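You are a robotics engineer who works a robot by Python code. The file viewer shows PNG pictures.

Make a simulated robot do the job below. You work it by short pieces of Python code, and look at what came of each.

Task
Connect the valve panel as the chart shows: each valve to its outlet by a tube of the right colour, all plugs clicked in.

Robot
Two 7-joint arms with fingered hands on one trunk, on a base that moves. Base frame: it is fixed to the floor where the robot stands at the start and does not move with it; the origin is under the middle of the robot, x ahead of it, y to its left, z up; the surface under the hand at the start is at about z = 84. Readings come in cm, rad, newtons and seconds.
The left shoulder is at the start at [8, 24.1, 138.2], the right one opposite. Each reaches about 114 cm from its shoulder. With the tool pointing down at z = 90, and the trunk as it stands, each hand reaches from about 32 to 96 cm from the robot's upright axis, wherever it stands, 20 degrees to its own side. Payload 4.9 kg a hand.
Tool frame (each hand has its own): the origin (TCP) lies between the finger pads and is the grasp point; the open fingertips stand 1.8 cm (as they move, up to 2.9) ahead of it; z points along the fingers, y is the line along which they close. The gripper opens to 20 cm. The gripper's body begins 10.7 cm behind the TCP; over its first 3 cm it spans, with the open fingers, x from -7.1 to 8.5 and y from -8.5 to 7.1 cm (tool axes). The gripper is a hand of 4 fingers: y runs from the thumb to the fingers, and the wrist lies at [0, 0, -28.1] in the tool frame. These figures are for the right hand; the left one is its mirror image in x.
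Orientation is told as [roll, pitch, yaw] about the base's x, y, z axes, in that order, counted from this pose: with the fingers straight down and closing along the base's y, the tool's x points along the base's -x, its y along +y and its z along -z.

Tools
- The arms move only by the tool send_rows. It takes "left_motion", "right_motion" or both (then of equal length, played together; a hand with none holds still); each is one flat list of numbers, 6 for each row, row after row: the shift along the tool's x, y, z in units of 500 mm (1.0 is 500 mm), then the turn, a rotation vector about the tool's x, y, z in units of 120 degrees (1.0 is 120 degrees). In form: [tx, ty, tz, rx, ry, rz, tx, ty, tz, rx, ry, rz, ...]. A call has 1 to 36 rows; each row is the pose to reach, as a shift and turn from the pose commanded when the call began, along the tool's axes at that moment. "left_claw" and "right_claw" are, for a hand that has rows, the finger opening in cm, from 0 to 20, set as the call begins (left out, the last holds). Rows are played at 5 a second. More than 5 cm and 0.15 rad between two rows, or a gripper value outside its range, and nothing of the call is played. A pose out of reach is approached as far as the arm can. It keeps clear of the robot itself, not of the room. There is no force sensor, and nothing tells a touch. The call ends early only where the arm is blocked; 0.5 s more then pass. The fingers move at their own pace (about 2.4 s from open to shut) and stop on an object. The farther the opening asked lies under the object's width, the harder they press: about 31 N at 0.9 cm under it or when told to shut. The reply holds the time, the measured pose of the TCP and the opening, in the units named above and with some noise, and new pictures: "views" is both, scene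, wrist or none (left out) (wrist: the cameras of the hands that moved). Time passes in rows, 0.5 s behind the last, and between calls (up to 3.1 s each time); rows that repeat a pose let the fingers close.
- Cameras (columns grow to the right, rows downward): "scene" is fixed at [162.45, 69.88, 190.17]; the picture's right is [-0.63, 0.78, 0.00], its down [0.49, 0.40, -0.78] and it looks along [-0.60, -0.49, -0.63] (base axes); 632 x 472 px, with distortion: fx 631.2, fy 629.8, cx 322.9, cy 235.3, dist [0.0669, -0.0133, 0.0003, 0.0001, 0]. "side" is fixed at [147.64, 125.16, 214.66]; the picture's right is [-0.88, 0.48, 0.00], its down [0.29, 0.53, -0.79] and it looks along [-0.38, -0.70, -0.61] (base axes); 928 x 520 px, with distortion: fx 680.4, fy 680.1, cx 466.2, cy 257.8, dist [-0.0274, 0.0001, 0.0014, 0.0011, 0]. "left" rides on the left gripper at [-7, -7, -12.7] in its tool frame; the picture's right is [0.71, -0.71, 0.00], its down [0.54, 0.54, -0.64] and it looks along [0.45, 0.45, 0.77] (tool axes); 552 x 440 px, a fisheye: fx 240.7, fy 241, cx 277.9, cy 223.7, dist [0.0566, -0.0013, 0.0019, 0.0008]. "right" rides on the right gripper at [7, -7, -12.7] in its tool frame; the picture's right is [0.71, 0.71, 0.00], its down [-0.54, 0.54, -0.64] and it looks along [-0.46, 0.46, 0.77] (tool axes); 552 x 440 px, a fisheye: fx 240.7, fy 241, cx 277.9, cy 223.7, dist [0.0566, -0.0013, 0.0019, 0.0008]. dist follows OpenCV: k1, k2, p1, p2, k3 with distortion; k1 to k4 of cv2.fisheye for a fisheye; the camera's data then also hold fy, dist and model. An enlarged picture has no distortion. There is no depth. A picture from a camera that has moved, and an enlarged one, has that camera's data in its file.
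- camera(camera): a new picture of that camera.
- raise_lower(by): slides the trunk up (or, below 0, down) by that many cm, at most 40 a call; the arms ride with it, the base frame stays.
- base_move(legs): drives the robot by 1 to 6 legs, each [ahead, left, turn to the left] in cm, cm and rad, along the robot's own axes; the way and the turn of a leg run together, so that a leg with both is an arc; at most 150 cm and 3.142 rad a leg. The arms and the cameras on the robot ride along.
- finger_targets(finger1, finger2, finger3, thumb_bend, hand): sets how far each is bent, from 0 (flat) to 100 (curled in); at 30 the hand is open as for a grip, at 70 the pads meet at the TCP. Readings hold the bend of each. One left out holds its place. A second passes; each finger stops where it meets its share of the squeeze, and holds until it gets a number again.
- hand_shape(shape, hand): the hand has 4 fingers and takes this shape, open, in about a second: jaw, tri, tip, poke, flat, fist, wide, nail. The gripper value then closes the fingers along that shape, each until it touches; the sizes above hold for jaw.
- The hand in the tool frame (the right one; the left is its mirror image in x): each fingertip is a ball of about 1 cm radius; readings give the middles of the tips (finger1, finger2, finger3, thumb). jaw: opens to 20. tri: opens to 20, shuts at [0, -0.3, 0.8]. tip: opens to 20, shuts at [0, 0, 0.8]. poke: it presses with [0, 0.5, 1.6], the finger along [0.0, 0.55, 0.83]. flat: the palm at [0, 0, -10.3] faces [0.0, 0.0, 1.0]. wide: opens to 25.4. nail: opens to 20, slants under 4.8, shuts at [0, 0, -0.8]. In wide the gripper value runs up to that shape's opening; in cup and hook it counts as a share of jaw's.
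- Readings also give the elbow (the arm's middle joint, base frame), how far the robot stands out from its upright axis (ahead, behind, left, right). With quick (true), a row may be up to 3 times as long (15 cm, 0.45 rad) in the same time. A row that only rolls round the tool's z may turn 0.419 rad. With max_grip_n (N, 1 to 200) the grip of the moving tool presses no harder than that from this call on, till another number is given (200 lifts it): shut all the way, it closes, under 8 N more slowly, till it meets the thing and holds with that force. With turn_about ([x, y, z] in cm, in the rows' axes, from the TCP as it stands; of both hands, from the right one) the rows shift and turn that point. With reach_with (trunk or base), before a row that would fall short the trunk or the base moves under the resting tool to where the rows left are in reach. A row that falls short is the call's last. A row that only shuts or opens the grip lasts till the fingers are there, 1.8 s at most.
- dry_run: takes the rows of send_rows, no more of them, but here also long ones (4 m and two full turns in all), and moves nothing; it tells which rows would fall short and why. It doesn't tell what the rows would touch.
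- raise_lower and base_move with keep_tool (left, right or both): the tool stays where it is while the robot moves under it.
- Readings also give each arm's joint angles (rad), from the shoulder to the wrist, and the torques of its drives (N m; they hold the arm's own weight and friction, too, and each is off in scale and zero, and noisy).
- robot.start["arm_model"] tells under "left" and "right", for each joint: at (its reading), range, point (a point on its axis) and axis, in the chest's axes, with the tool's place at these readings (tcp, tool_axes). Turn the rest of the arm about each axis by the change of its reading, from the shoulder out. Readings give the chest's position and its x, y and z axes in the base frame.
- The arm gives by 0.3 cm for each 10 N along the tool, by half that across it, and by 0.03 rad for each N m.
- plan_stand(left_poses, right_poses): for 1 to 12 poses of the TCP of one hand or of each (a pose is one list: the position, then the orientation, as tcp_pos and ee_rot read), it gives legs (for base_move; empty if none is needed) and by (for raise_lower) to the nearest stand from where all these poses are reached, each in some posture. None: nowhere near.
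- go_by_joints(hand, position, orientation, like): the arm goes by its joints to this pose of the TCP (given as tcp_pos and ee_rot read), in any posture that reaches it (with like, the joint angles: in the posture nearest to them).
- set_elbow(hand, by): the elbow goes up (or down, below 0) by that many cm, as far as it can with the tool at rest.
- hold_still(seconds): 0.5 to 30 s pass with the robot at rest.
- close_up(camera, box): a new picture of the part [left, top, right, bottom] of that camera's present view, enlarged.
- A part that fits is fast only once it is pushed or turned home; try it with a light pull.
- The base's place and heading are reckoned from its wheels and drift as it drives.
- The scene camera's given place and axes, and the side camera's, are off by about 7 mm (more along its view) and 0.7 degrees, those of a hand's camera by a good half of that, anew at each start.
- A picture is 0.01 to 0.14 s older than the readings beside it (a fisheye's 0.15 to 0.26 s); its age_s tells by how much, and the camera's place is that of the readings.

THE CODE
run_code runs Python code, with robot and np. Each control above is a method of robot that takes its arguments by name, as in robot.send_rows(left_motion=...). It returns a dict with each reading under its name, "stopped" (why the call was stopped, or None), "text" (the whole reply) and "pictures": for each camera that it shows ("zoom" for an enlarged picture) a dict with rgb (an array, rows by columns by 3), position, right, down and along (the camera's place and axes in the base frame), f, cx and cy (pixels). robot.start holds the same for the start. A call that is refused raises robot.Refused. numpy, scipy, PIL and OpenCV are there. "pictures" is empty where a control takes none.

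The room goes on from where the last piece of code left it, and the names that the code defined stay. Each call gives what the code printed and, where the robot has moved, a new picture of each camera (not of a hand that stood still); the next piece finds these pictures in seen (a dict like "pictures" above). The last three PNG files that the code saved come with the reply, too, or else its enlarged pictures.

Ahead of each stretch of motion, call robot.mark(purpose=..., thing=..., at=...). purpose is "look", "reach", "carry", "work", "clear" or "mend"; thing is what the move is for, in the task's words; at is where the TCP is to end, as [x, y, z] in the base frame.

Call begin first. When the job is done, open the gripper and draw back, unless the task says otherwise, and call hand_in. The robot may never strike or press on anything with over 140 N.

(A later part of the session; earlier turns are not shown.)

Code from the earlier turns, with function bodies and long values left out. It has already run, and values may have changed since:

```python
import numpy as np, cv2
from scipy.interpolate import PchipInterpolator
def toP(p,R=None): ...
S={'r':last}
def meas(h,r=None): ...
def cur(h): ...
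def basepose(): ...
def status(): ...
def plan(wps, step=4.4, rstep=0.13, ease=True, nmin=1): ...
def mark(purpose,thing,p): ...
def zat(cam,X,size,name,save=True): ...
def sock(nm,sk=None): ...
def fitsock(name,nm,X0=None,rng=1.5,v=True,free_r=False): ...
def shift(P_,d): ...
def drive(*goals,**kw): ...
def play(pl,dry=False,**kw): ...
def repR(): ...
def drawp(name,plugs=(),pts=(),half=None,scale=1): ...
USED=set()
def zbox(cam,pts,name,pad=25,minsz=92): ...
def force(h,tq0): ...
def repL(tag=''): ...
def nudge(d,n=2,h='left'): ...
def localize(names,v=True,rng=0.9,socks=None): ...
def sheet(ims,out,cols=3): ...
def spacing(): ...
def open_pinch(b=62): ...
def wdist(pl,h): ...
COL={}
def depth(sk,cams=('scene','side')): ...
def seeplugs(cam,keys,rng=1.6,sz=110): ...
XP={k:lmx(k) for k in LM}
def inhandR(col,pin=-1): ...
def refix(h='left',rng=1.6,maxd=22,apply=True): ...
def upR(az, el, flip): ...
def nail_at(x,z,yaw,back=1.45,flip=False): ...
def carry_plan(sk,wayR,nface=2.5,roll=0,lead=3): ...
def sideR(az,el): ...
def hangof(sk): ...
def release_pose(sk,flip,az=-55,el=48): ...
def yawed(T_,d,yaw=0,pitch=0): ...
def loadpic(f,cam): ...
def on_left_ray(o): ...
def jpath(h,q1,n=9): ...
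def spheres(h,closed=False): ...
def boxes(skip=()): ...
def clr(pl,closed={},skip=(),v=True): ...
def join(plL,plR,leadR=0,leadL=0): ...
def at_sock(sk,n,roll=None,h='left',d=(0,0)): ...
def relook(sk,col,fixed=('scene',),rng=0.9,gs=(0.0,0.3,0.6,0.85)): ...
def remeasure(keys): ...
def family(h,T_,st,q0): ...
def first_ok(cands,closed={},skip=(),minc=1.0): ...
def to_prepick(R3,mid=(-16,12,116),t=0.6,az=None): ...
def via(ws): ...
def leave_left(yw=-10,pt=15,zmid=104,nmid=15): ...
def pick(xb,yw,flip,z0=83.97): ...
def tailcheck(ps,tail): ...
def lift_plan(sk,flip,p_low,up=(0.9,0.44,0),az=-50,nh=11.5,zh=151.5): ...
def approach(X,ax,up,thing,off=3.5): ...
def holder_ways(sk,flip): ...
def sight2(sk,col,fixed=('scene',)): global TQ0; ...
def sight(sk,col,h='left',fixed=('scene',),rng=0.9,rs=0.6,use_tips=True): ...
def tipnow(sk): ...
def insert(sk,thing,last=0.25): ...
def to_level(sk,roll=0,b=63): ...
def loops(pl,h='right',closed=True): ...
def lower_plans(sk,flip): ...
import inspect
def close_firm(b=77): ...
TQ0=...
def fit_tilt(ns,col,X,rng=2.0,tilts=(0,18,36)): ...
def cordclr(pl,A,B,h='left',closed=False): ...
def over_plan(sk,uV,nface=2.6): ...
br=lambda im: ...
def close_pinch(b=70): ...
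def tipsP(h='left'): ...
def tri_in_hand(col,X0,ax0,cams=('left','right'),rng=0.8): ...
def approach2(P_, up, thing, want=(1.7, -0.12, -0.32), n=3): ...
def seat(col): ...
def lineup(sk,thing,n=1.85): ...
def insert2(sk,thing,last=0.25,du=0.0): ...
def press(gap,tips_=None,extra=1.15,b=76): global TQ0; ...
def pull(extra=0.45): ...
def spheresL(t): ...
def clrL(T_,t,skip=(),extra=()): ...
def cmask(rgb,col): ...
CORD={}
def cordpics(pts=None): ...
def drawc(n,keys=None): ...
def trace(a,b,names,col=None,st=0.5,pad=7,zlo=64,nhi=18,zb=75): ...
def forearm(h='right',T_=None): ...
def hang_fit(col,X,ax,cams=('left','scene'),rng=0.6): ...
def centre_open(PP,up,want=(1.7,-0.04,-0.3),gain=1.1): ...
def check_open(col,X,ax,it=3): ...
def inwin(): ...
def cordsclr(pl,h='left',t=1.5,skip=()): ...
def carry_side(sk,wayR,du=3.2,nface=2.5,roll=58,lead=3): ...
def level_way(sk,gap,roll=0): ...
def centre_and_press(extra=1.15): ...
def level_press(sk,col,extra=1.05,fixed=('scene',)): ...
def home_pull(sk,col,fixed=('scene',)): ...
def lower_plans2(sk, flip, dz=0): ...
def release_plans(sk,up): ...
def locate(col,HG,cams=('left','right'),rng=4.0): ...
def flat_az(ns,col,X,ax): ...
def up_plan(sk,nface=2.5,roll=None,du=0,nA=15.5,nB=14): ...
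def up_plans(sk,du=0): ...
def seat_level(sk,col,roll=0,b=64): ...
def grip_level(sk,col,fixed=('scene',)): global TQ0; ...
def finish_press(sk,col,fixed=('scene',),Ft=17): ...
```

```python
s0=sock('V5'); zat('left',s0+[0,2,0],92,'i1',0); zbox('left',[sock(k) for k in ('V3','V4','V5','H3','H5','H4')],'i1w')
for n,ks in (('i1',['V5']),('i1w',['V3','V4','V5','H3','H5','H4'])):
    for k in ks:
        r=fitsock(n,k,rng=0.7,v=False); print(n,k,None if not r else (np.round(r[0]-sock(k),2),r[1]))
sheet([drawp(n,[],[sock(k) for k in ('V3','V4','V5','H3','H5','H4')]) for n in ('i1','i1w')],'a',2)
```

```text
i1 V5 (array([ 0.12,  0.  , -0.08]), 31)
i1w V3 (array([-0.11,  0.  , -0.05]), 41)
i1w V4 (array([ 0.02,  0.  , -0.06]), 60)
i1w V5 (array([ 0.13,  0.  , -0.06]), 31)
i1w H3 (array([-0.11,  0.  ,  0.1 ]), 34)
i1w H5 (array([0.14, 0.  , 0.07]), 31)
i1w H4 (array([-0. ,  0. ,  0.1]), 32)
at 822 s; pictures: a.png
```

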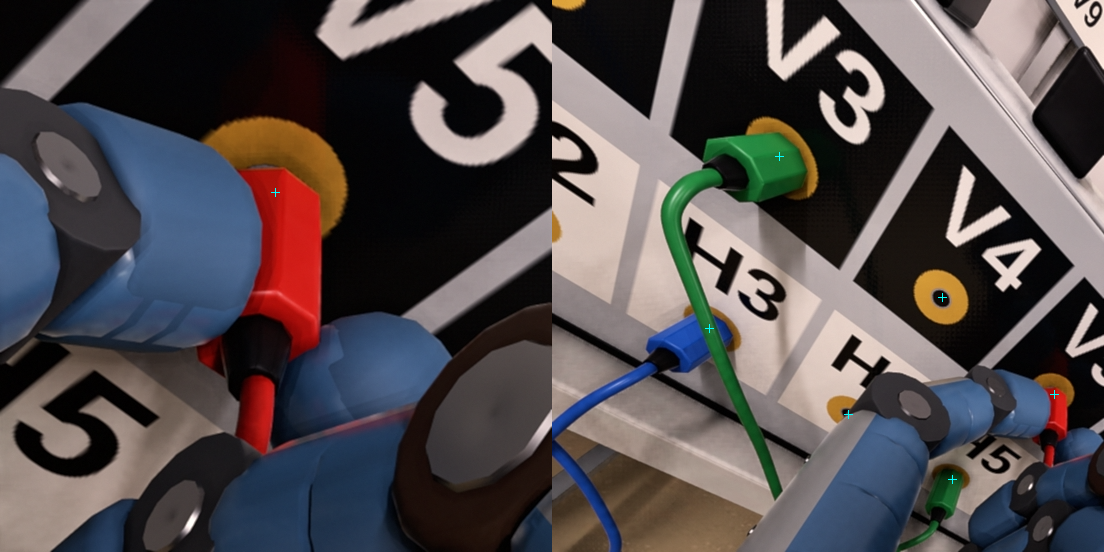

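```python
def okring(k): return k not in USED or COL[k]!='y'
src=inspect.getsource(localize).replace("if k in USED or (sock","if (not okring(k)) or (sock").replace("(30 if hand else 24)","(26 if hand else 24)").replace("(0.6*(60/m)**2)","(0.6*(60/m)**1.5)"); exec(src); SRC={'localize':src}
src=inspect.getsource(relook).replace("if k not in USED and k!=sk and","if okring(k) and (k!=sk or col!='y') and"); exec(src); SRC['relook']=src
src=inspect.getsource(sight).replace("if k not in USED and","if okring(k) and"); exec(src); SRC['sight']=src
src=inspect.getsource(refix).replace("if k not in USED and","if okring(k) and"); exec(src); SRC['refix']=src
finish_press('V5','r')
```

```text
gap 0.57 axis(u,z) [1.6 0.6] 105 grip point [-0.09  2.37 -0.04] tips [ 1.28  3.27  0.2  -1.65  3.13  0.17]
push [ 0.12 -1.01  0.05] from F 9
push err [-0.01  0.7  -0.01] F on plug [  1. -17.   0.] tips [-1.29  0.06  0.5   1.49  0.12  0.56]
spacing 2.78
at 823 s; pictures: scene, left, side, b.png
```

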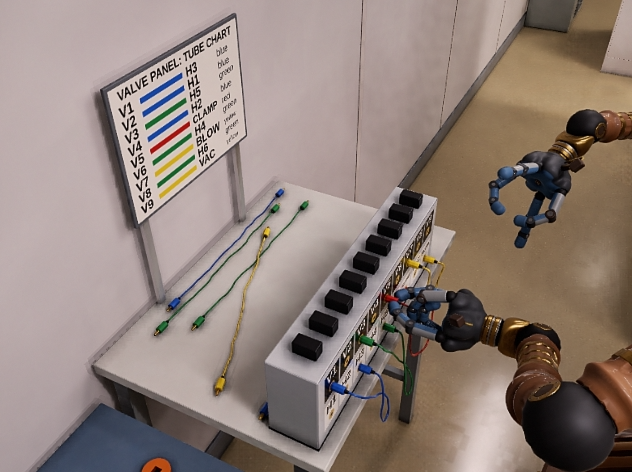

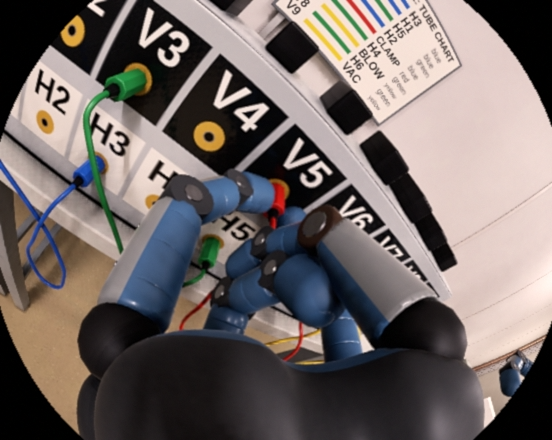

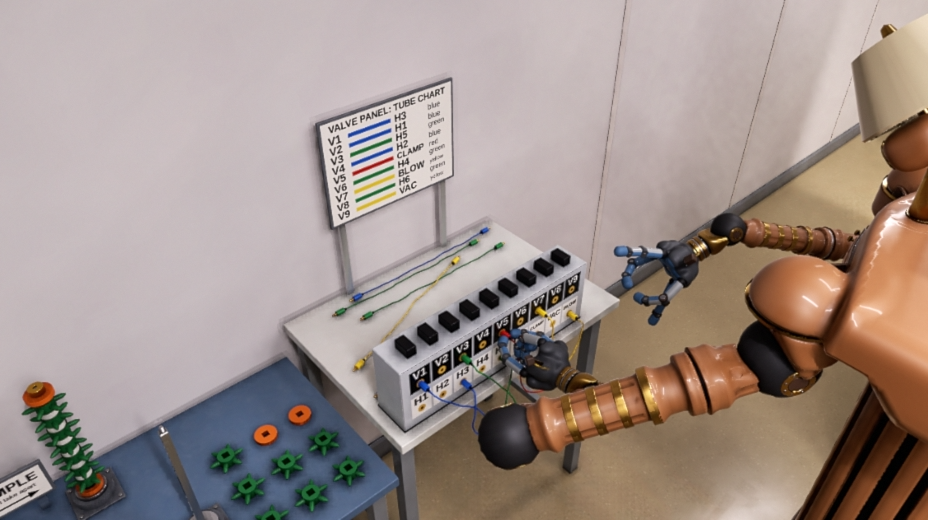

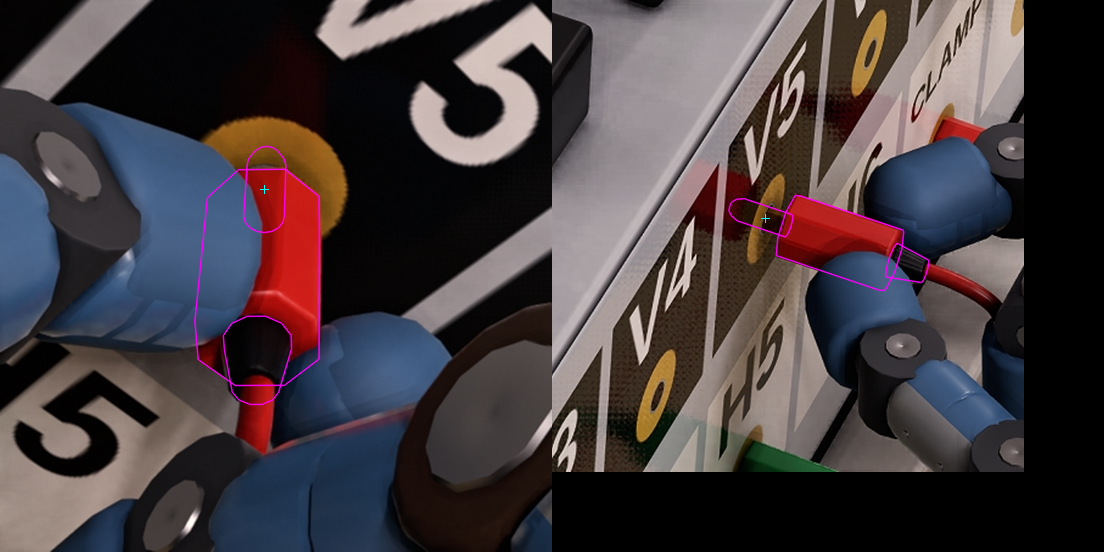

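```python
home_pull('V5','r')
```

```text
gap 0.00 axis(u,z) [1.6 0.9] 106 grip point [-0.04  1.8  -0.02] tips [ 1.35  2.53  0.22 -1.44  2.49  0.18]
 err [-0.01  0.7  -0.01] F on plug [  1. -17.   0.] tips [-1.29  0.06  0.5   1.49  0.12  0.56]
pull 1.21 err [ 0.05 -0.3   0.07] F on plug [2. 2. 2.] tips [-1.23  0.05  0.68  1.67  0.06  0.73]
spacing 2.90
at 824 s; pictures: scene, left, side, b.png
```

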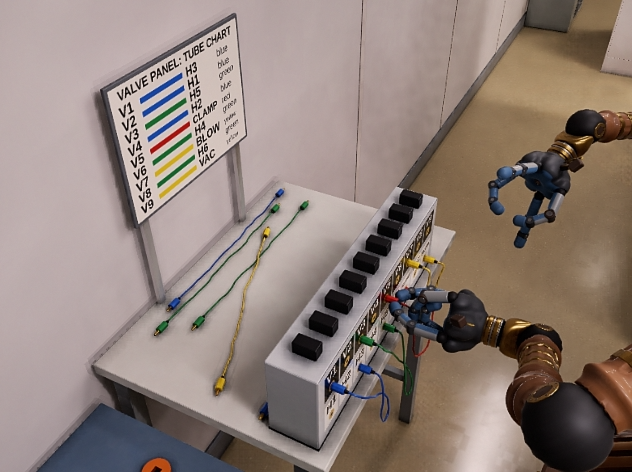

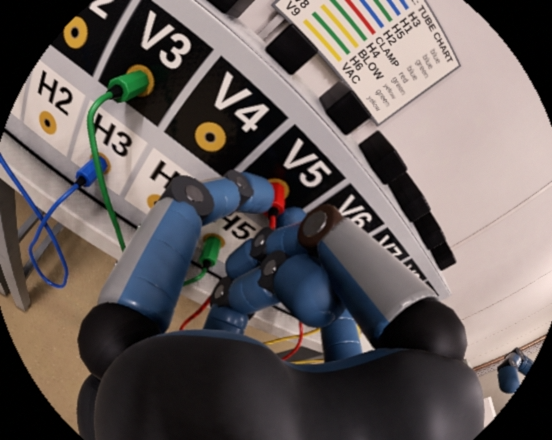

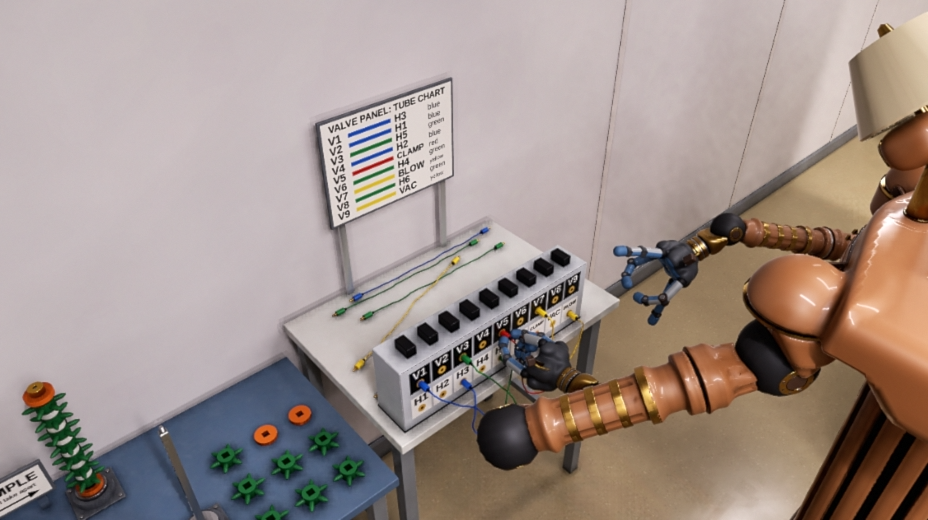

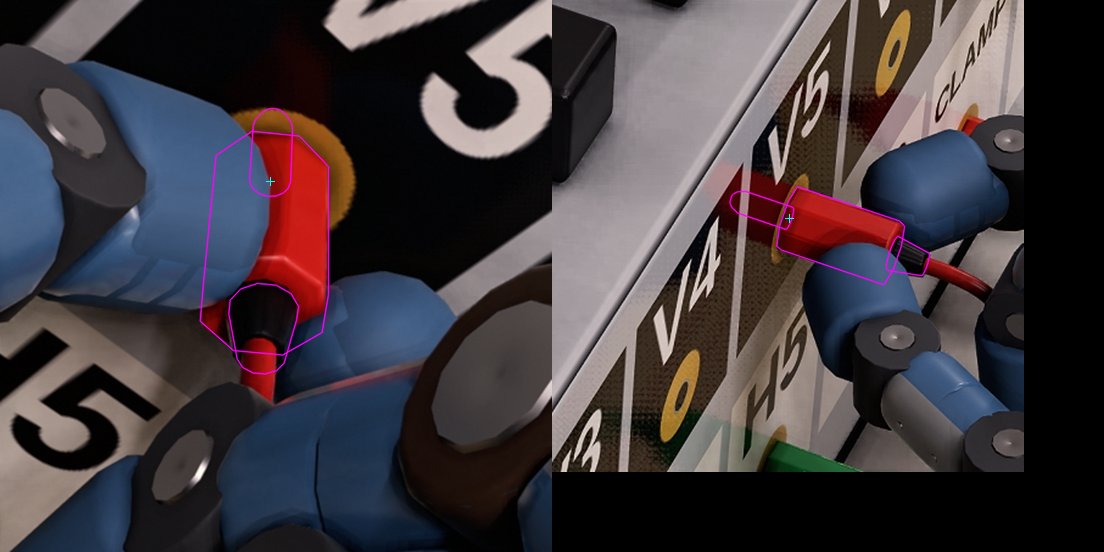

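```python
nudge([0,0.3,0],1); repL('pull')
def pull(extra=0.55):
    e=toP(*meas('left'))[0]-cur('left')[0]; d=max(0,e[1]-min(S['e0'][1],0.0))+extra
    nudge([0,min(d,1.55),0],3); repL('pull %.2f'%d); print('spacing %.2f'%spacing())
def home_pull(sk,col,fixed=('scene',)):
    ims=relook(sk,col,gs=(0,0.3,0.6),fixed=fixed); repL(); sheet(ims,'b',2)
    if S['gap']<0.11: pull(0.58)
```

```text
pull err [0.1  0.09 0.02] F on plug [ 1. -1. -0.] tips [-0.83 -0.02  0.43  1.2   0.05  0.49]
at 825 s; pictures: scene, left, side
```

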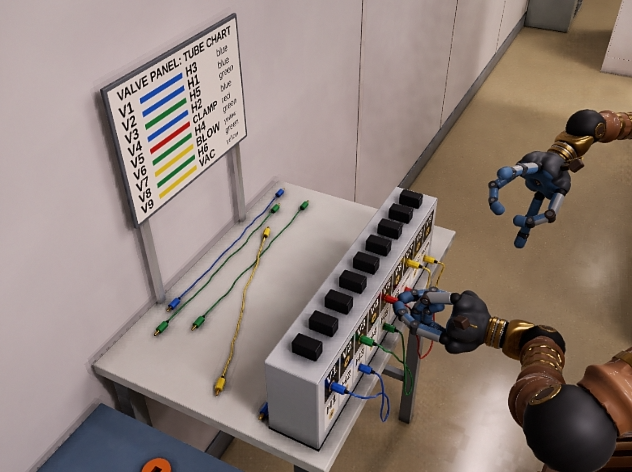

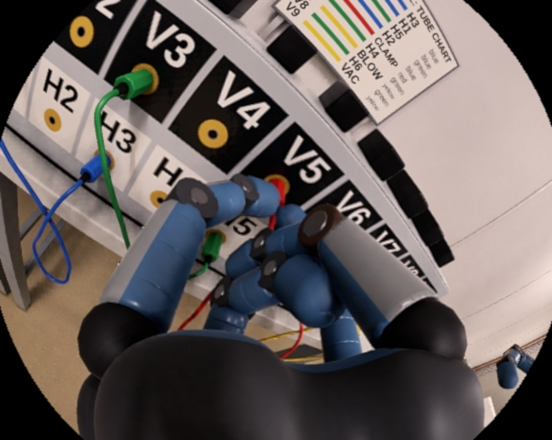

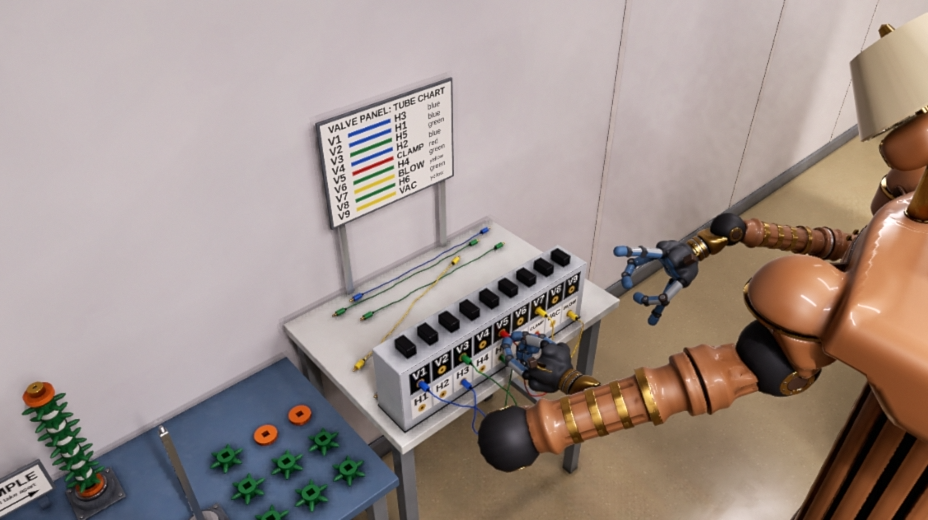

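```python
depth('V5',('scene',)); USED.add('V5'); RM={}
ims=remeasure(['y2L','y2R','g2L','g2R','g1L','g1R']); sheet(ims,'a',6)
x=XP['y2L']; YW=x[3]; stand=np.array([20,53.]); dB=np.r_[stand-basepose()[:2],0]
clr({'right':[nail_at(x,84,YW,flip=True)]}); print(family('right',nail_at(x,84,YW,flip=True),[20,53,-90,138],S['r']['right_joint angles']))
R3=shift(nail_at(x,118,YW,flip=True),-dB); print(R3[0])
pl=first_ok([join(leave_left(),via(W)) for W in ([((-23,10,122),upR(-2,45,True))],[((-22,10,122),upR(-8,38,True))])],skip=('V5',),minc=-0.3)
if pl: print(wdist(pl,'left').min(),wdist(pl,'right').min()); cordsclr(pl,t=2.9)
```

```text
V5 ['scene gap 0.02 ax [-0.3  1. ] n57']
y2L ['tscene'] y [ 28.13 -24.8   84.61] yaw 19.0 pitch -0.1 roll 0 ['97/102']
y2L ['tside'] y [ 28.12 -24.83  84.61] yaw 18.7 pitch -0.0 roll -0 ['93/95']
y2R ['tscene'] y [-22.07 -43.5   84.61] yaw -161.5 pitch 0.0 roll -0 ['61/64']
y2R ['tside'] y [-22.02 -43.46  84.61] yaw -160.9 pitch 0.0 roll 0 ['68/73']
g2L ['tscene'] g [ 15.74 -39.72  84.61] yaw 1.3 pitch -0.0 roll -0 ['92/96']
g2L ['tside'] g [ 15.72 -39.7   84.61] yaw 1.2 pitch 0.0 roll -0 ['90/93']
g2R ['tscene'] g [-37.93 -40.01  84.61] yaw -179.0 pitch 0.0 roll -0 ['55/68']
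g2R ['tside'] g [-37.85 -40.01  84.61] yaw -178.9 pitch -0.0 roll -0 ['65/72']
g1L ['tscene'] g [ 20.82 -46.19  84.61] yaw 0.0 pitch 0.0 roll 0 ['79/100']
g1L ['tside'] g [ 20.8  -46.16  84.61] yaw 0.3 pitch 0.0 roll 0 ['88/91']
g1R ['tscene'] g [-32.82 -46.63  84.61] yaw -179.2 pitch 0.0 roll -0 ['59/70']
g1R ['tside'] g [-32.75 -46.63  84.61] yaw -179.0 pitch -0.0 roll -0 ['68/74']
right table -0.0 (row 0, at [ 0.   2.3 -0.8]); panel 3.5 (row 0, at [  7.   -7.  -12.7]); gears 6.9 (row 0, at [14.6  0.  -1. ])
e0 q1 -0.4 q3 -0.1 q6 -1.7 z111 | e0 q1 -0.2 q3 -0.6 q6 -1.6 z113 | e0 q1 -0.0 q3 -1.2 q6 -1.5 z118 | e0 q1 0.0 q3 -1.8 q6 -1.2 z126
[-15.83  -6.99 118.  ]
rows 26 every row is in reach
left panel 3.5 (row 0, at [-4.   0.   0.9]); V3 5.2 (row 0, at [-6.   0.  -1.2]); V7 5.9 (row 0, at [ 6.   0.  -1.2])
right blocks 9.0 (row 7, at [-14.6   0.   -1. ]); panel 10.9 (row 6, at [-14.6   0.   -1. ]); H9 17.5 (row 0, at [-14.6   0.   -1. ])
hands 12.8 (row 23)
candidate 0
37.0 42.0
left to cords: []
at 825 s; pictures: scene, side, a.png
```

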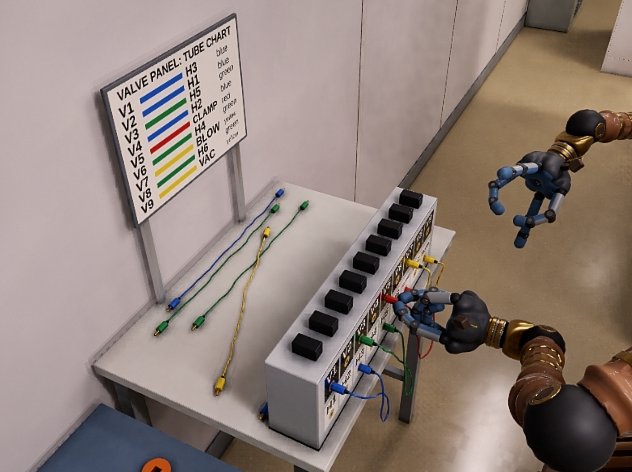

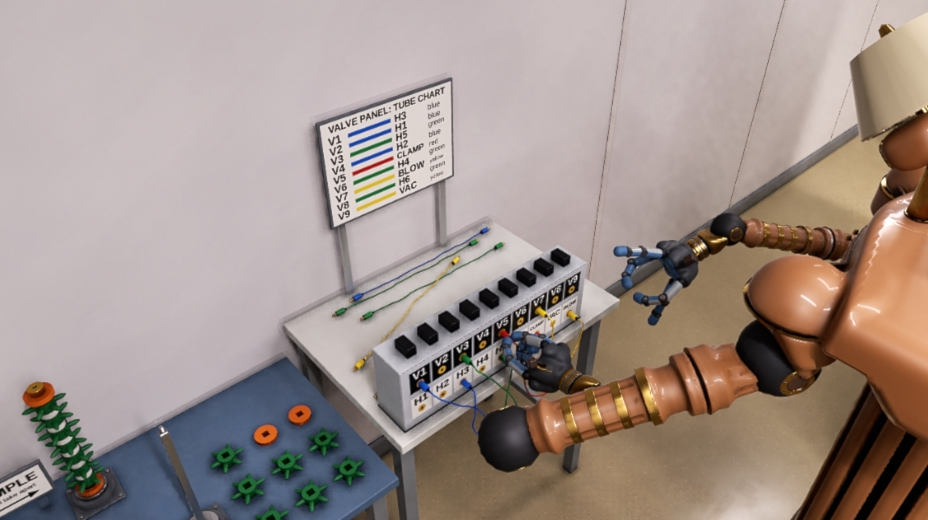

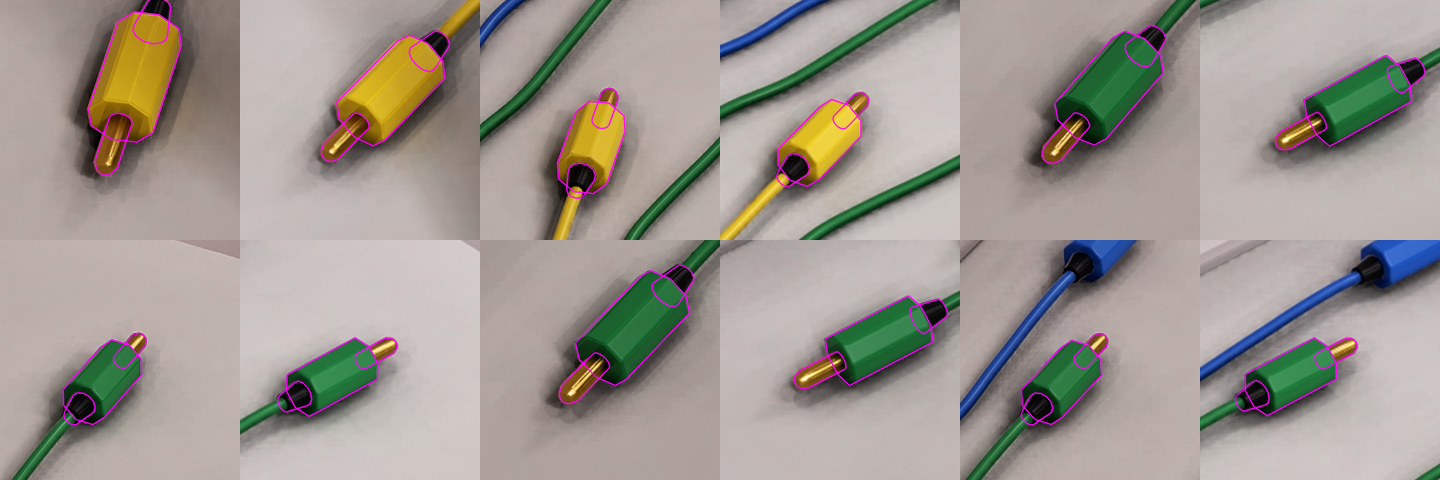

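```python
mark('clear','red tube',pl['left'][-1][0]); open_pinch(62); r=play(pl); status()
if not r.get('stopped'):
    ns=cordpics()
    mark('reach','yellow tube',nail_at(x,84,YW,flip=True)[0]); drive([20,53,np.radians(-90)]); status()
    pl=first_ok([plan({'right':[nail_at(x,100,YW,flip=True),nail_at(x,90.5,YW,flip=True)]})])
    if pl: play(pl); status(); forearm(T_=nail_at(x,84,YW,flip=True))
```

```text
bend [62.0, 100.0, 62.0, 95.0] spacing 5.95
t 832.4 base [-22.59  71.27] -90.4 chest z 138.08
left tcp [  7.16  12.02 121.02] err [ 0.15 -0.07  0.02] [0.22 0.09 0.01] elbow [ 39.03  57.41 161.83] q [ 1.52  2.17 -1.93  2.27 -0.01  0.31  1.64] bend [62.0, 100.0, 62.0, 93.0]
right tcp [-16.    -7.03 118.2 ] err [-0.17 -0.04  0.2 ] [-0.13  0.2  -0.06] elbow [-49.03  18.77 144.32] q [ 0.14  1.71 -1.59  1.16  1.7  -1.61  0.69] bend [0.0, 70.0, 0.0, 60.0]
t 837.2 base [20.27 52.43] -90.5 chest z 138.1
left tcp [ 50.24  -6.39 120.9 ] err [0. 0. 0.] [0. 0. 0.] elbow [ 82.76  38.91 160.5 ] q [ 1.54  2.13 -1.89  2.27 -0.16  0.31  1.79] bend [62.0, 100.0, 62.0, 93.0]
right tcp [ 26.95 -25.26 118.11] err [0. 0. 0.] [0. 0. 0.] elbow [ -6.16   0.24 144.43] q [ 0.14  1.71 -1.59  1.16  1.7  -1.61  0.69] bend [0.0, 70.0, 0.0, 60.0]
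rows 8 every row is in reach
right panel 3.5 (row 7, at [  7.   -7.  -12.7]); blocks 5.5 (row 6, at [  7.   -7.  -12.7]); table 6.5 (row 7, at [ 0.   2.3 -0.8])
candidate 0
t 839.4 base [20.26 52.44] -90.5 chest z 137.89
left tcp [ 50.19  -6.38 120.94] err [-0.05  0.01  0.04] [0. 0. 0.] elbow [ 82.61  39.11 160.3 ] q [ 1.54  2.13 -1.89  2.27 -0.15  0.31  1.79] bend [62.0, 100.0, 62.0, 92.0]
right tcp [ 26.59 -25.59  90.65] err [-0.17 -0.32  0.15] [-0.13  0.2  -0.17] elbow [ -4.47   0.72 129.3 ] q [ 0.1   1.4  -1.77  1.06  1.51 -1.32  0.65] bend [0.0, 70.0, 0.0, 60.0]
forearm axis to ['panel 14.9', 'blocks 12.5', 'chart 25.4'] elbow [ -4.47   0.72 129.3 ]
at 839 s; pictures: scene, right, left, side, 1226_zoom.png, 1227_zoom.png
```

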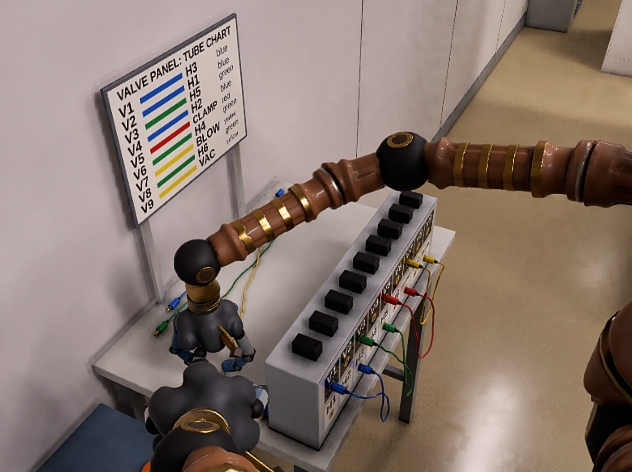

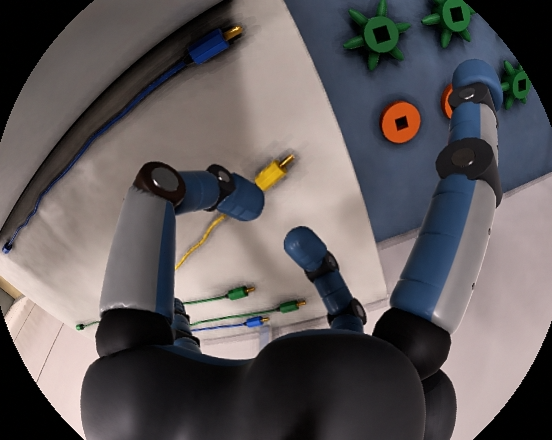

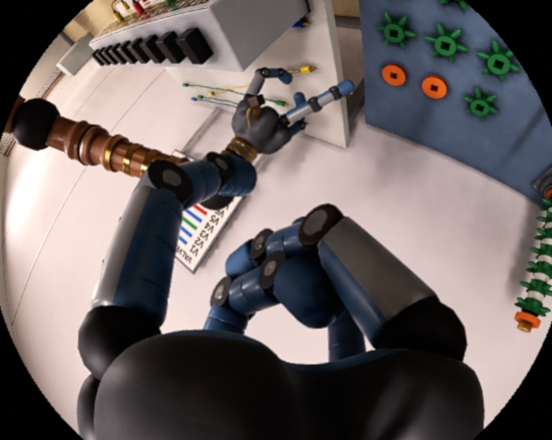

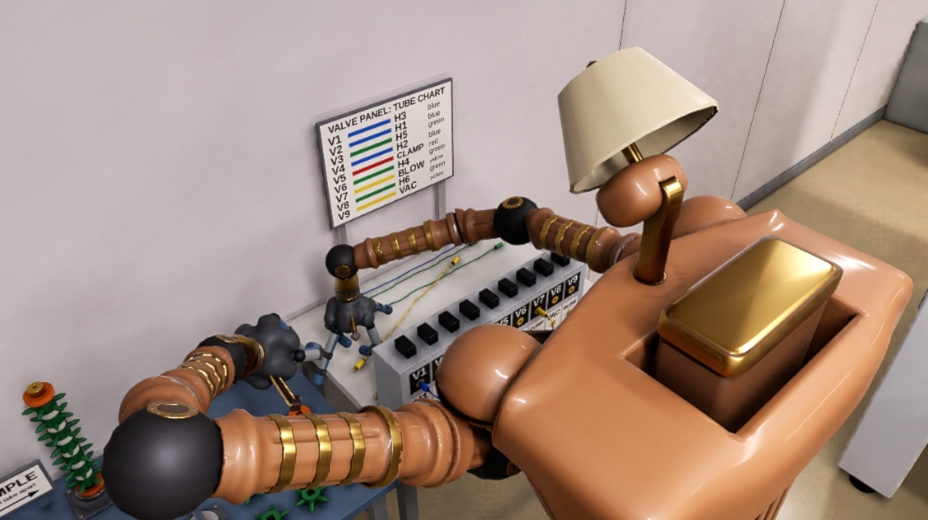

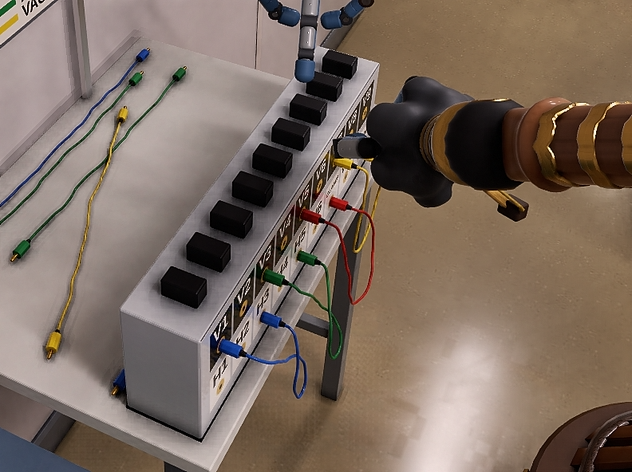

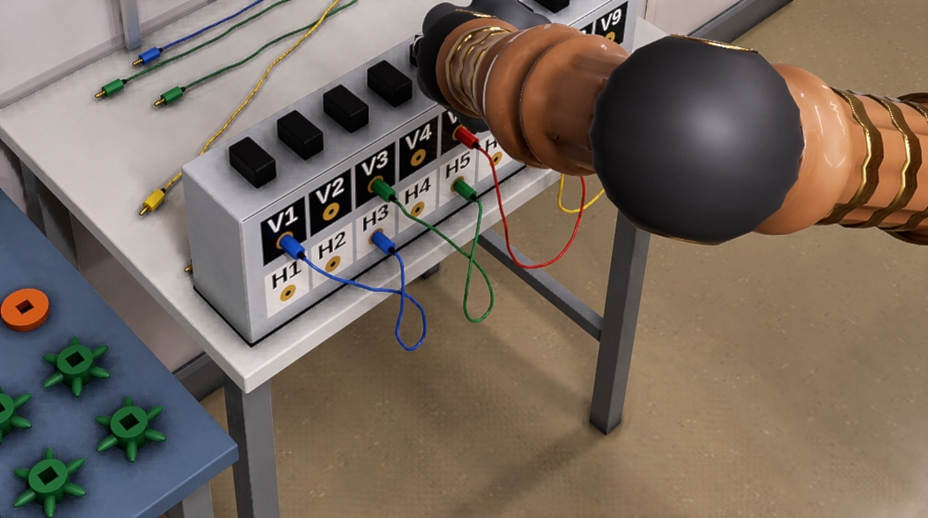

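```python
o=seeplugs('right',['y2L'])
trace('V5','H7',ns); trace('V7','H9',ns); sheet([drawc(n) for n in ns[:3]],'b',3)
```

```text
y2L ['py2L'] y [ 27.28 -24.97  84.62] yaw 18.3 pitch -0.1 roll 0 ['128/136']
   d [-0.84 -0.17]
V5 len 44.9 bad 0.04 
 [[0.0, 4.0, 97.2], [-0.3, 5.9, 94.5], [-0.3, 6.8, 91.5], [-0.6, 7.3, 88.5], [-0.9, 7.7, 85.5], [-1.8, 8.1, 82.0], [-3.8, 8.2, 79.0], [-6.8, 8.2, 76.8], [-9.7, 8.5, 76.0], [-12.8, 8.0, 77.5], [-15.5, 6.9, 80.0], [-15.8, 6.5, 83.0], [-14.9, 6.0, 86.0], [-13.1, 4.0, 88.7]]
V7 len 48.1 bad 0.09 
 [[-12.8, 4.0, 97.2], [-13.1, 5.2, 94.5], [-13.1, 5.2, 91.0], [-13.1, 5.2, 88.0], [-13.0, 5.4, 84.5], [-13.3, 6.4, 81.5], [-15.1, 5.1, 78.0], [-17.0, 4.2, 75.6], [-15.1, 5.2, 78.5], [-13.5, 4.9, 81.5], [-15.6, 4.2, 85.0], [-18.6, 3.8, 88.0], [-22.1, 3.7, 90.9], [-25.3, 3.5, 89.3]]
at 839 s; pictures: a.png, b.png
```

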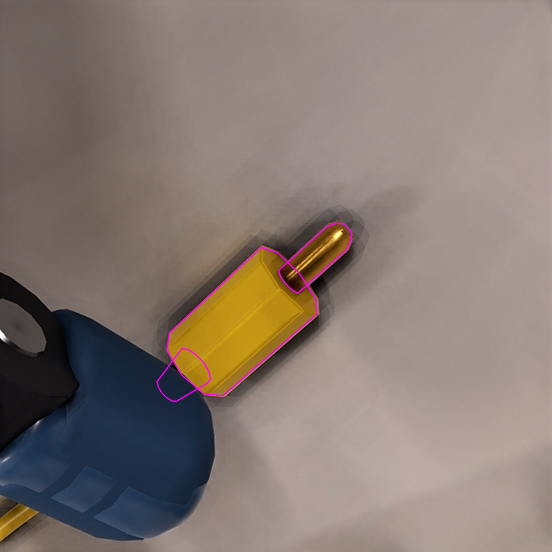

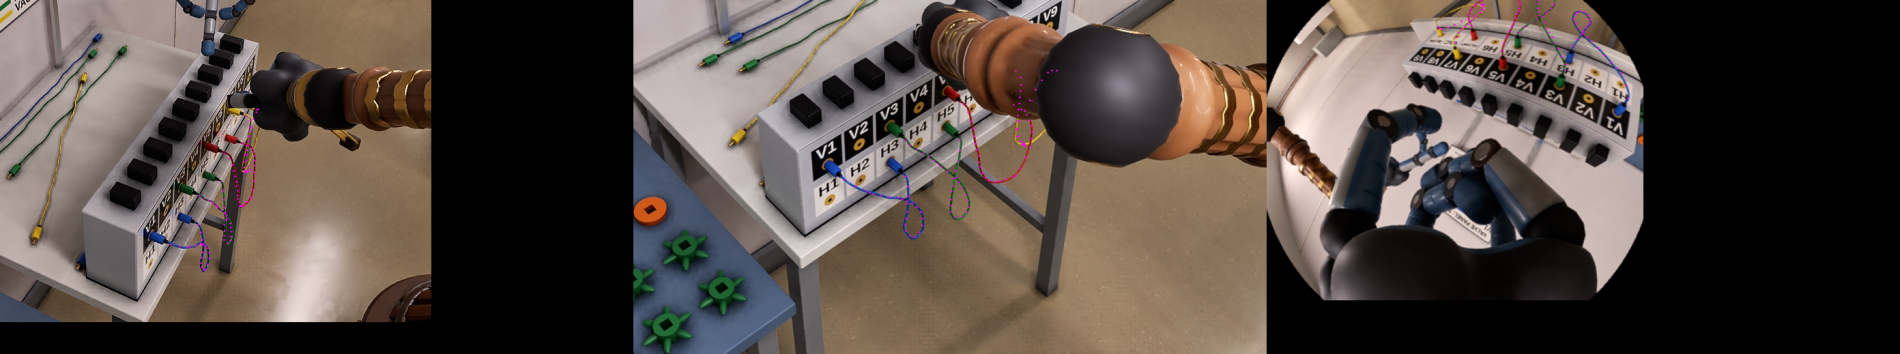

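```python
def setcord(k,pts):
    P_=np.array(pts,float); s=np.r_[0,np.cumsum(np.linalg.norm(np.diff(P_,axis=0),axis=1))]; CORD[k]=PchipInterpolator(s,P_)(np.arange(0,s[-1],0.5))
setcord('V7',[(-12.8,4,97.2),(-13.1,5.2,94.5),(-13.1,5.2,88),(-13,5.4,84.5),(-13.5,5.7,79.5),(-15.6,5.3,77),(-18.8,5,75.2),(-21,5.2,77),(-22.7,5.2,80),(-25,4.7,83.5),(-25.6,5,86.5),(-25.6,4,89)])
xb=o['y2L']; YW=xb[3]; print(pick(xb,YW,True))
```

```text
tcp [ 25.83 -25.42  84.3 ] err [-0.16 -0.15  0.33] tips z [85.62 85.1  85.65 85.19] [-0.02  2.4  -0.8   0.1  -2.38 -0.89] open 2.75 tq [-1.63 36.52 11.09  0.03  0.2   0.07  0.02]
miss [-0.08  0.01  0.33]
too high
False
at 841 s; pictures: scene, right, side
```

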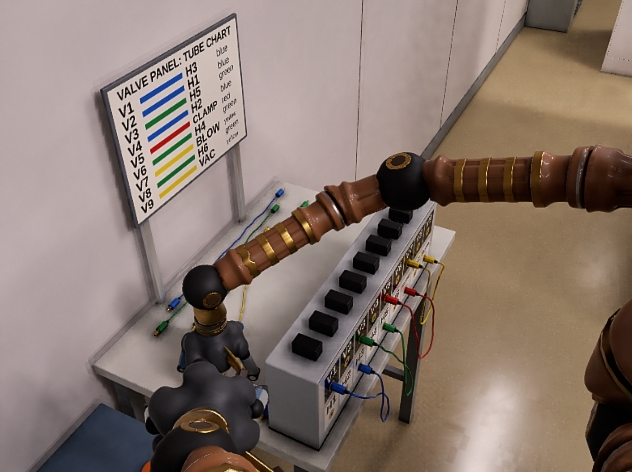

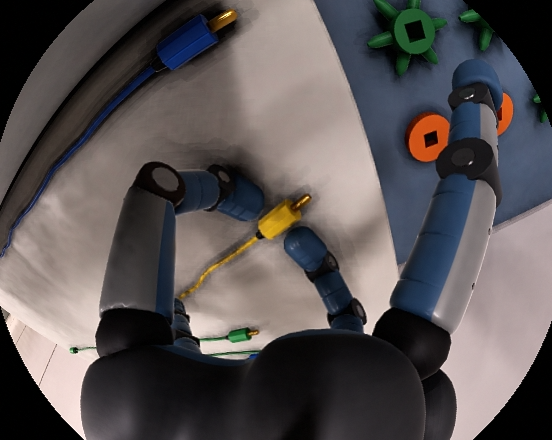

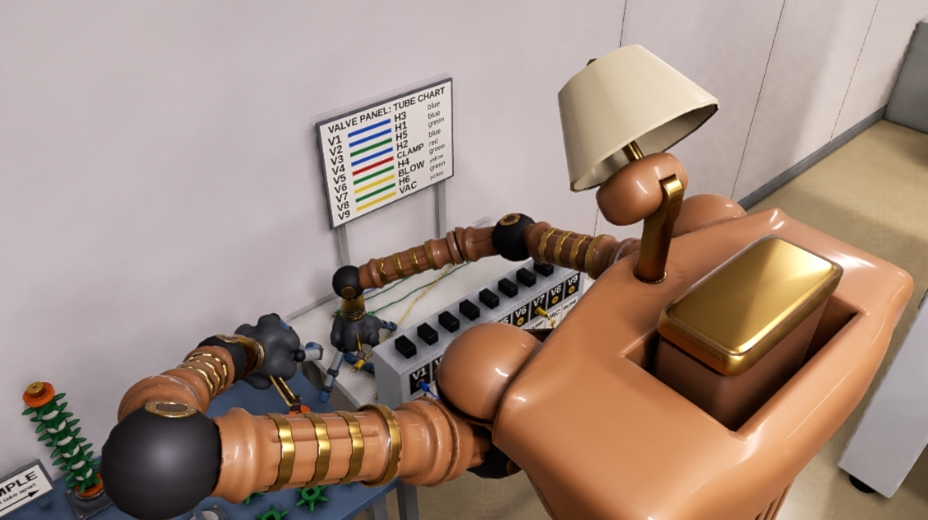

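```python
im=inhandR('y',pin=1); sheet([br(im)],'a',1)
W=[(np.array([23,-29,98.]),upR(5,78,True)),(np.array([16,-34,110.]),upR(-30,52,True)),(np.array([10,-36,116.]),upR(-52,36,True))]
pl=plan({'right':W},step=3.6,rstep=0.12); far=np.array([-22,-43.5,84.6]); print([round(float(np.linalg.norm(p-far))) for p,_ in pl['right']])
pl2=dict(pl,left=[cur('left')]*len(pl['right'])); clr(pl2,{'right':True}); pl=first_ok([pl],{'right':True})
dB=np.array([-32-20.3,71-52.4,0]); ride={'right':[shift(W[-1],dB*f) for f in np.linspace(0,1,12)],'left':[shift(cur('left'),dB*f) for f in np.linspace(0,1,12)]}; clr(ride,{'right':True}); print([round(float(np.linalg.norm(p-far))) for p,_ in ride['right']])
```

```text
plug centre in tool [ 0.29 -0.1  -0.63] axis [1.   0.05 0.07] open 2.75 tips [-0.02  2.4  -0.8   0.1  -2.38 -0.89]
[51, 50, 50, 49, 49, 49, 48, 48, 47, 47, 47, 46, 46, 46, 46, 45]
right table 1.5 (row 0, at [-12.6   0.   -1. ]); panel 4.1 (row 0, at [  7.   -7.  -12.7]); blocks 6.8 (row 1, at [  7.   -7.  -12.7])
left blocks 22.1 (row 0, at [-4.   0.   0.9]); panel 22.5 (row 0, at [-4.   0.   0.9]); V1 29.5 (row 0, at [-4.   0.   0.9])
hands 25.2 (row 3)
rows 16 every row is in reach
right table 1.5 (row 0, at [-12.6   0.   -1. ]); panel 4.1 (row 0, at [  7.   -7.  -12.7]); blocks 6.8 (row 1, at [  7.   -7.  -12.7])
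candidate 0
right panel 5.2 (row 8, at [-12.6   0.   -1. ]); blocks 6.3 (row 7, at [-10.1   0.   -5. ]); chart 7.0 (row 0, at [12.6  0.  -1. ])
left blocks 11.7 (row 5, at [4.  0.  0.9]); panel 15.5 (row 5, at [4.  0.  0.9]); V3 20.9 (row 8, at [4.  0.  0.9])
hands 40.3 (row 1)
[45, 43, 40, 38, 37, 36, 36, 37, 38, 40, 43, 46]
at 841 s; pictures: scene, side, a.png
```

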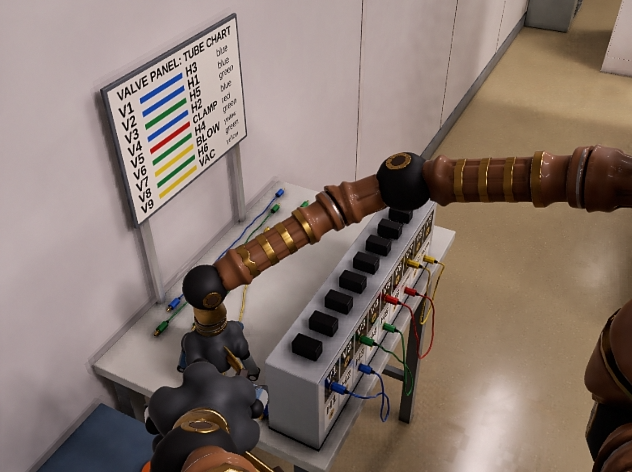

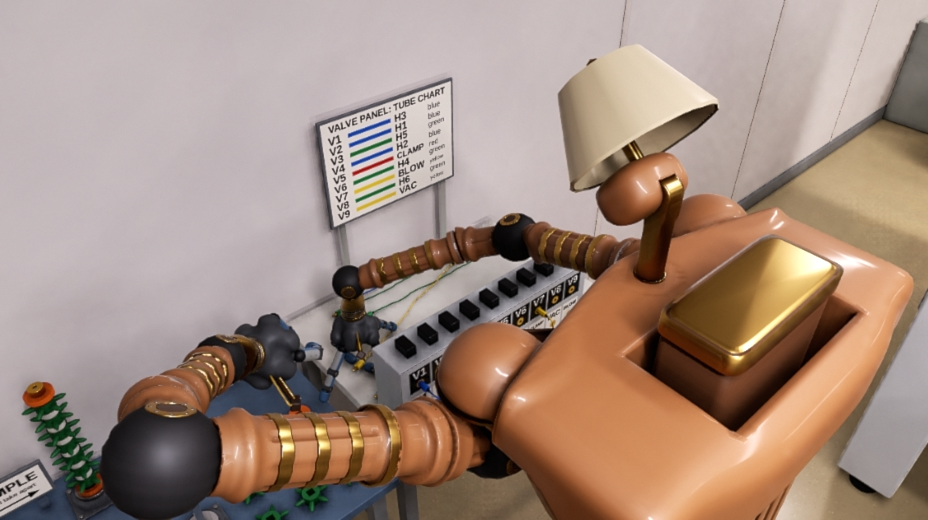

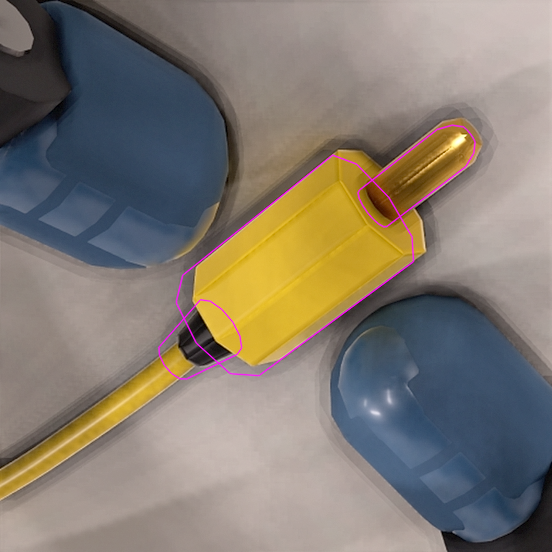

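```python
import inspect
status()
```

```text
t 840.9 base [20.26 52.43] -90.5 chest z 138.17
left tcp [ 50.27  -6.4  121.05] err [ 0.03 -0.01  0.15] [0. 0. 0.] elbow [ 82.98  39.05 160.52] q [ 1.54  2.13 -1.9   2.27 -0.16  0.31  1.78] bend [62.0, 100.0, 62.0, 93.0]
right tcp [ 25.83 -25.42  84.3 ] err [-0.16 -0.15  0.33] [-0.04  0.11 -0.04] elbow [ -3.2    1.75 126.33] q [ 0.07  1.32 -1.79  0.97  1.48 -1.24  0.62] bend [0.0, 70.0, 0.0, 60.0]
at 841 s; pictures: none, as the robot has not moved
```

```python
print(xb,YW,cur('right')[0],toP(*meas('right'))[0])
r=robot.camera(camera='right'); print(S['r']['right_fingertips'], S['r'].get('right_torques'))
from PIL import Image
Image.fromarray(r['pictures']['right']['rgb']).resize((1104,880),Image.LANCZOS).save('/tmp/a.png')
```

```text
[ 27.28 -24.97  84.62   0.32  -0.     0.  ] 0.3198018142394048 [ 25.99 -25.27  83.97] [ 25.83 -25.42  84.3 ]
[[14.63, 0.01, -1.35], [-0.02, 2.4, -0.8], [-14.56, 0.02, -1.32], [0.1, -2.38, -0.89]] None
at 841 s; pictures: a.png
```

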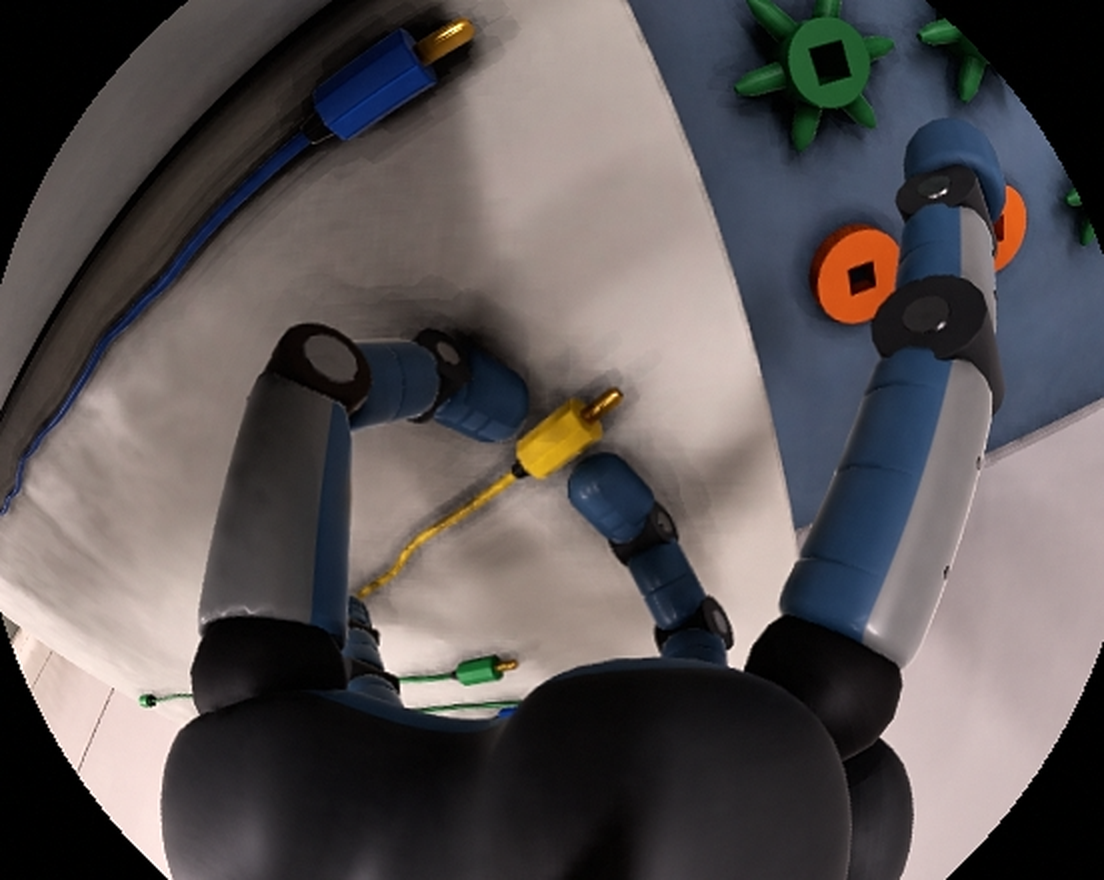

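```python
repR()
mark('reach','yellow tube',nail_at(xb,84.0,YW,flip=True)[0])
T0=shift(cur('right'),[0,0,-0.2]); play({'right':[T0]}); repR()
```

```text
tcp [ 25.83 -25.42  84.3 ] err [-0.16 -0.15  0.33] tips z [85.62 85.1  85.65 85.19] [-0.02  2.4  -0.8   0.1  -2.38 -0.89] open 2.75 tq [-1.63 36.52 11.09  0.03  0.2   0.07  0.02]
tcp [ 25.96 -25.29  84.11] err [-0.03 -0.02  0.34] tips z [85.43 84.92 85.46 84.96] [ 0.05  2.32 -0.81  0.06 -2.27 -0.85] open 2.89 tq [-2.35 33.78  9.61  0.81  0.24  0.1   0.  ]
at 841 s; pictures: scene, side
```

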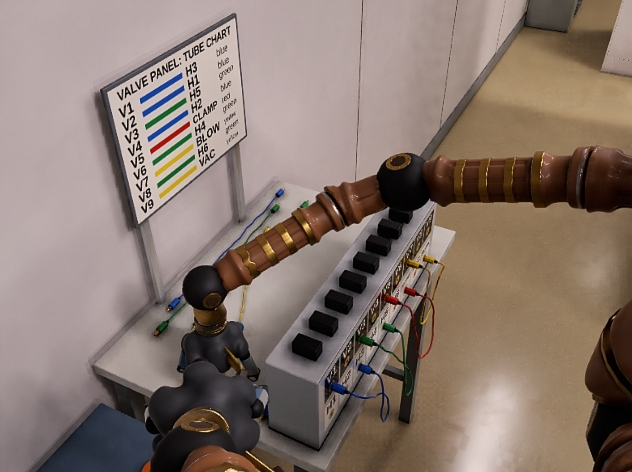

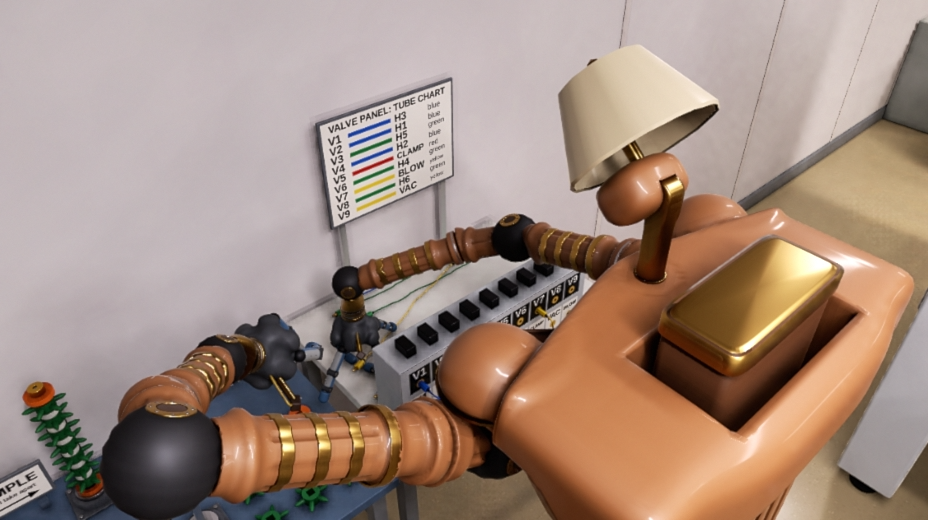

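```python
play({'right':[T0]},right_claw=0,max_grip_n=5); repR()
if 0.9<S['r']['right_opening']<1.7:
    mark('carry','yellow tube',T0[0]+[0,0,3.2])
    play({'right':[shift(T0,[0,0,0.8*i]) for i in range(1,5)]}); repR()
    im=inhandR('y',pin=1); sheet([im],'/tmp/a')
```

```text
tcp [ 26.   -25.28  84.1 ] err [ 0.01 -0.01  0.33] tips z [85.42 85.09 85.45 85.03] [-0.02  1.66 -0.99  0.03 -1.62 -0.93] open 1.54 tq [-1.03 34.8   9.21 -0.06 -0.03  0.11 -0.03]
tcp [ 26.23 -25.26  86.97] err [0.24 0.01 0.  ] tips z [86.66 87.9  86.67 87.87] [-0.04  1.56 -0.93 -0.03 -1.55 -0.9 ] open 1.31 tq [-0.9  38.51 11.74  0.43 -0.15  0.1   0.06]
plug centre in tool [ 0.14  0.05 -0.78] axis [ 1.   -0.05  0.06] open 1.31 tips [-0.04  1.56 -0.93 -0.03 -1.55 -0.9 ]
at 844 s; pictures: scene, right, side, a.png
```

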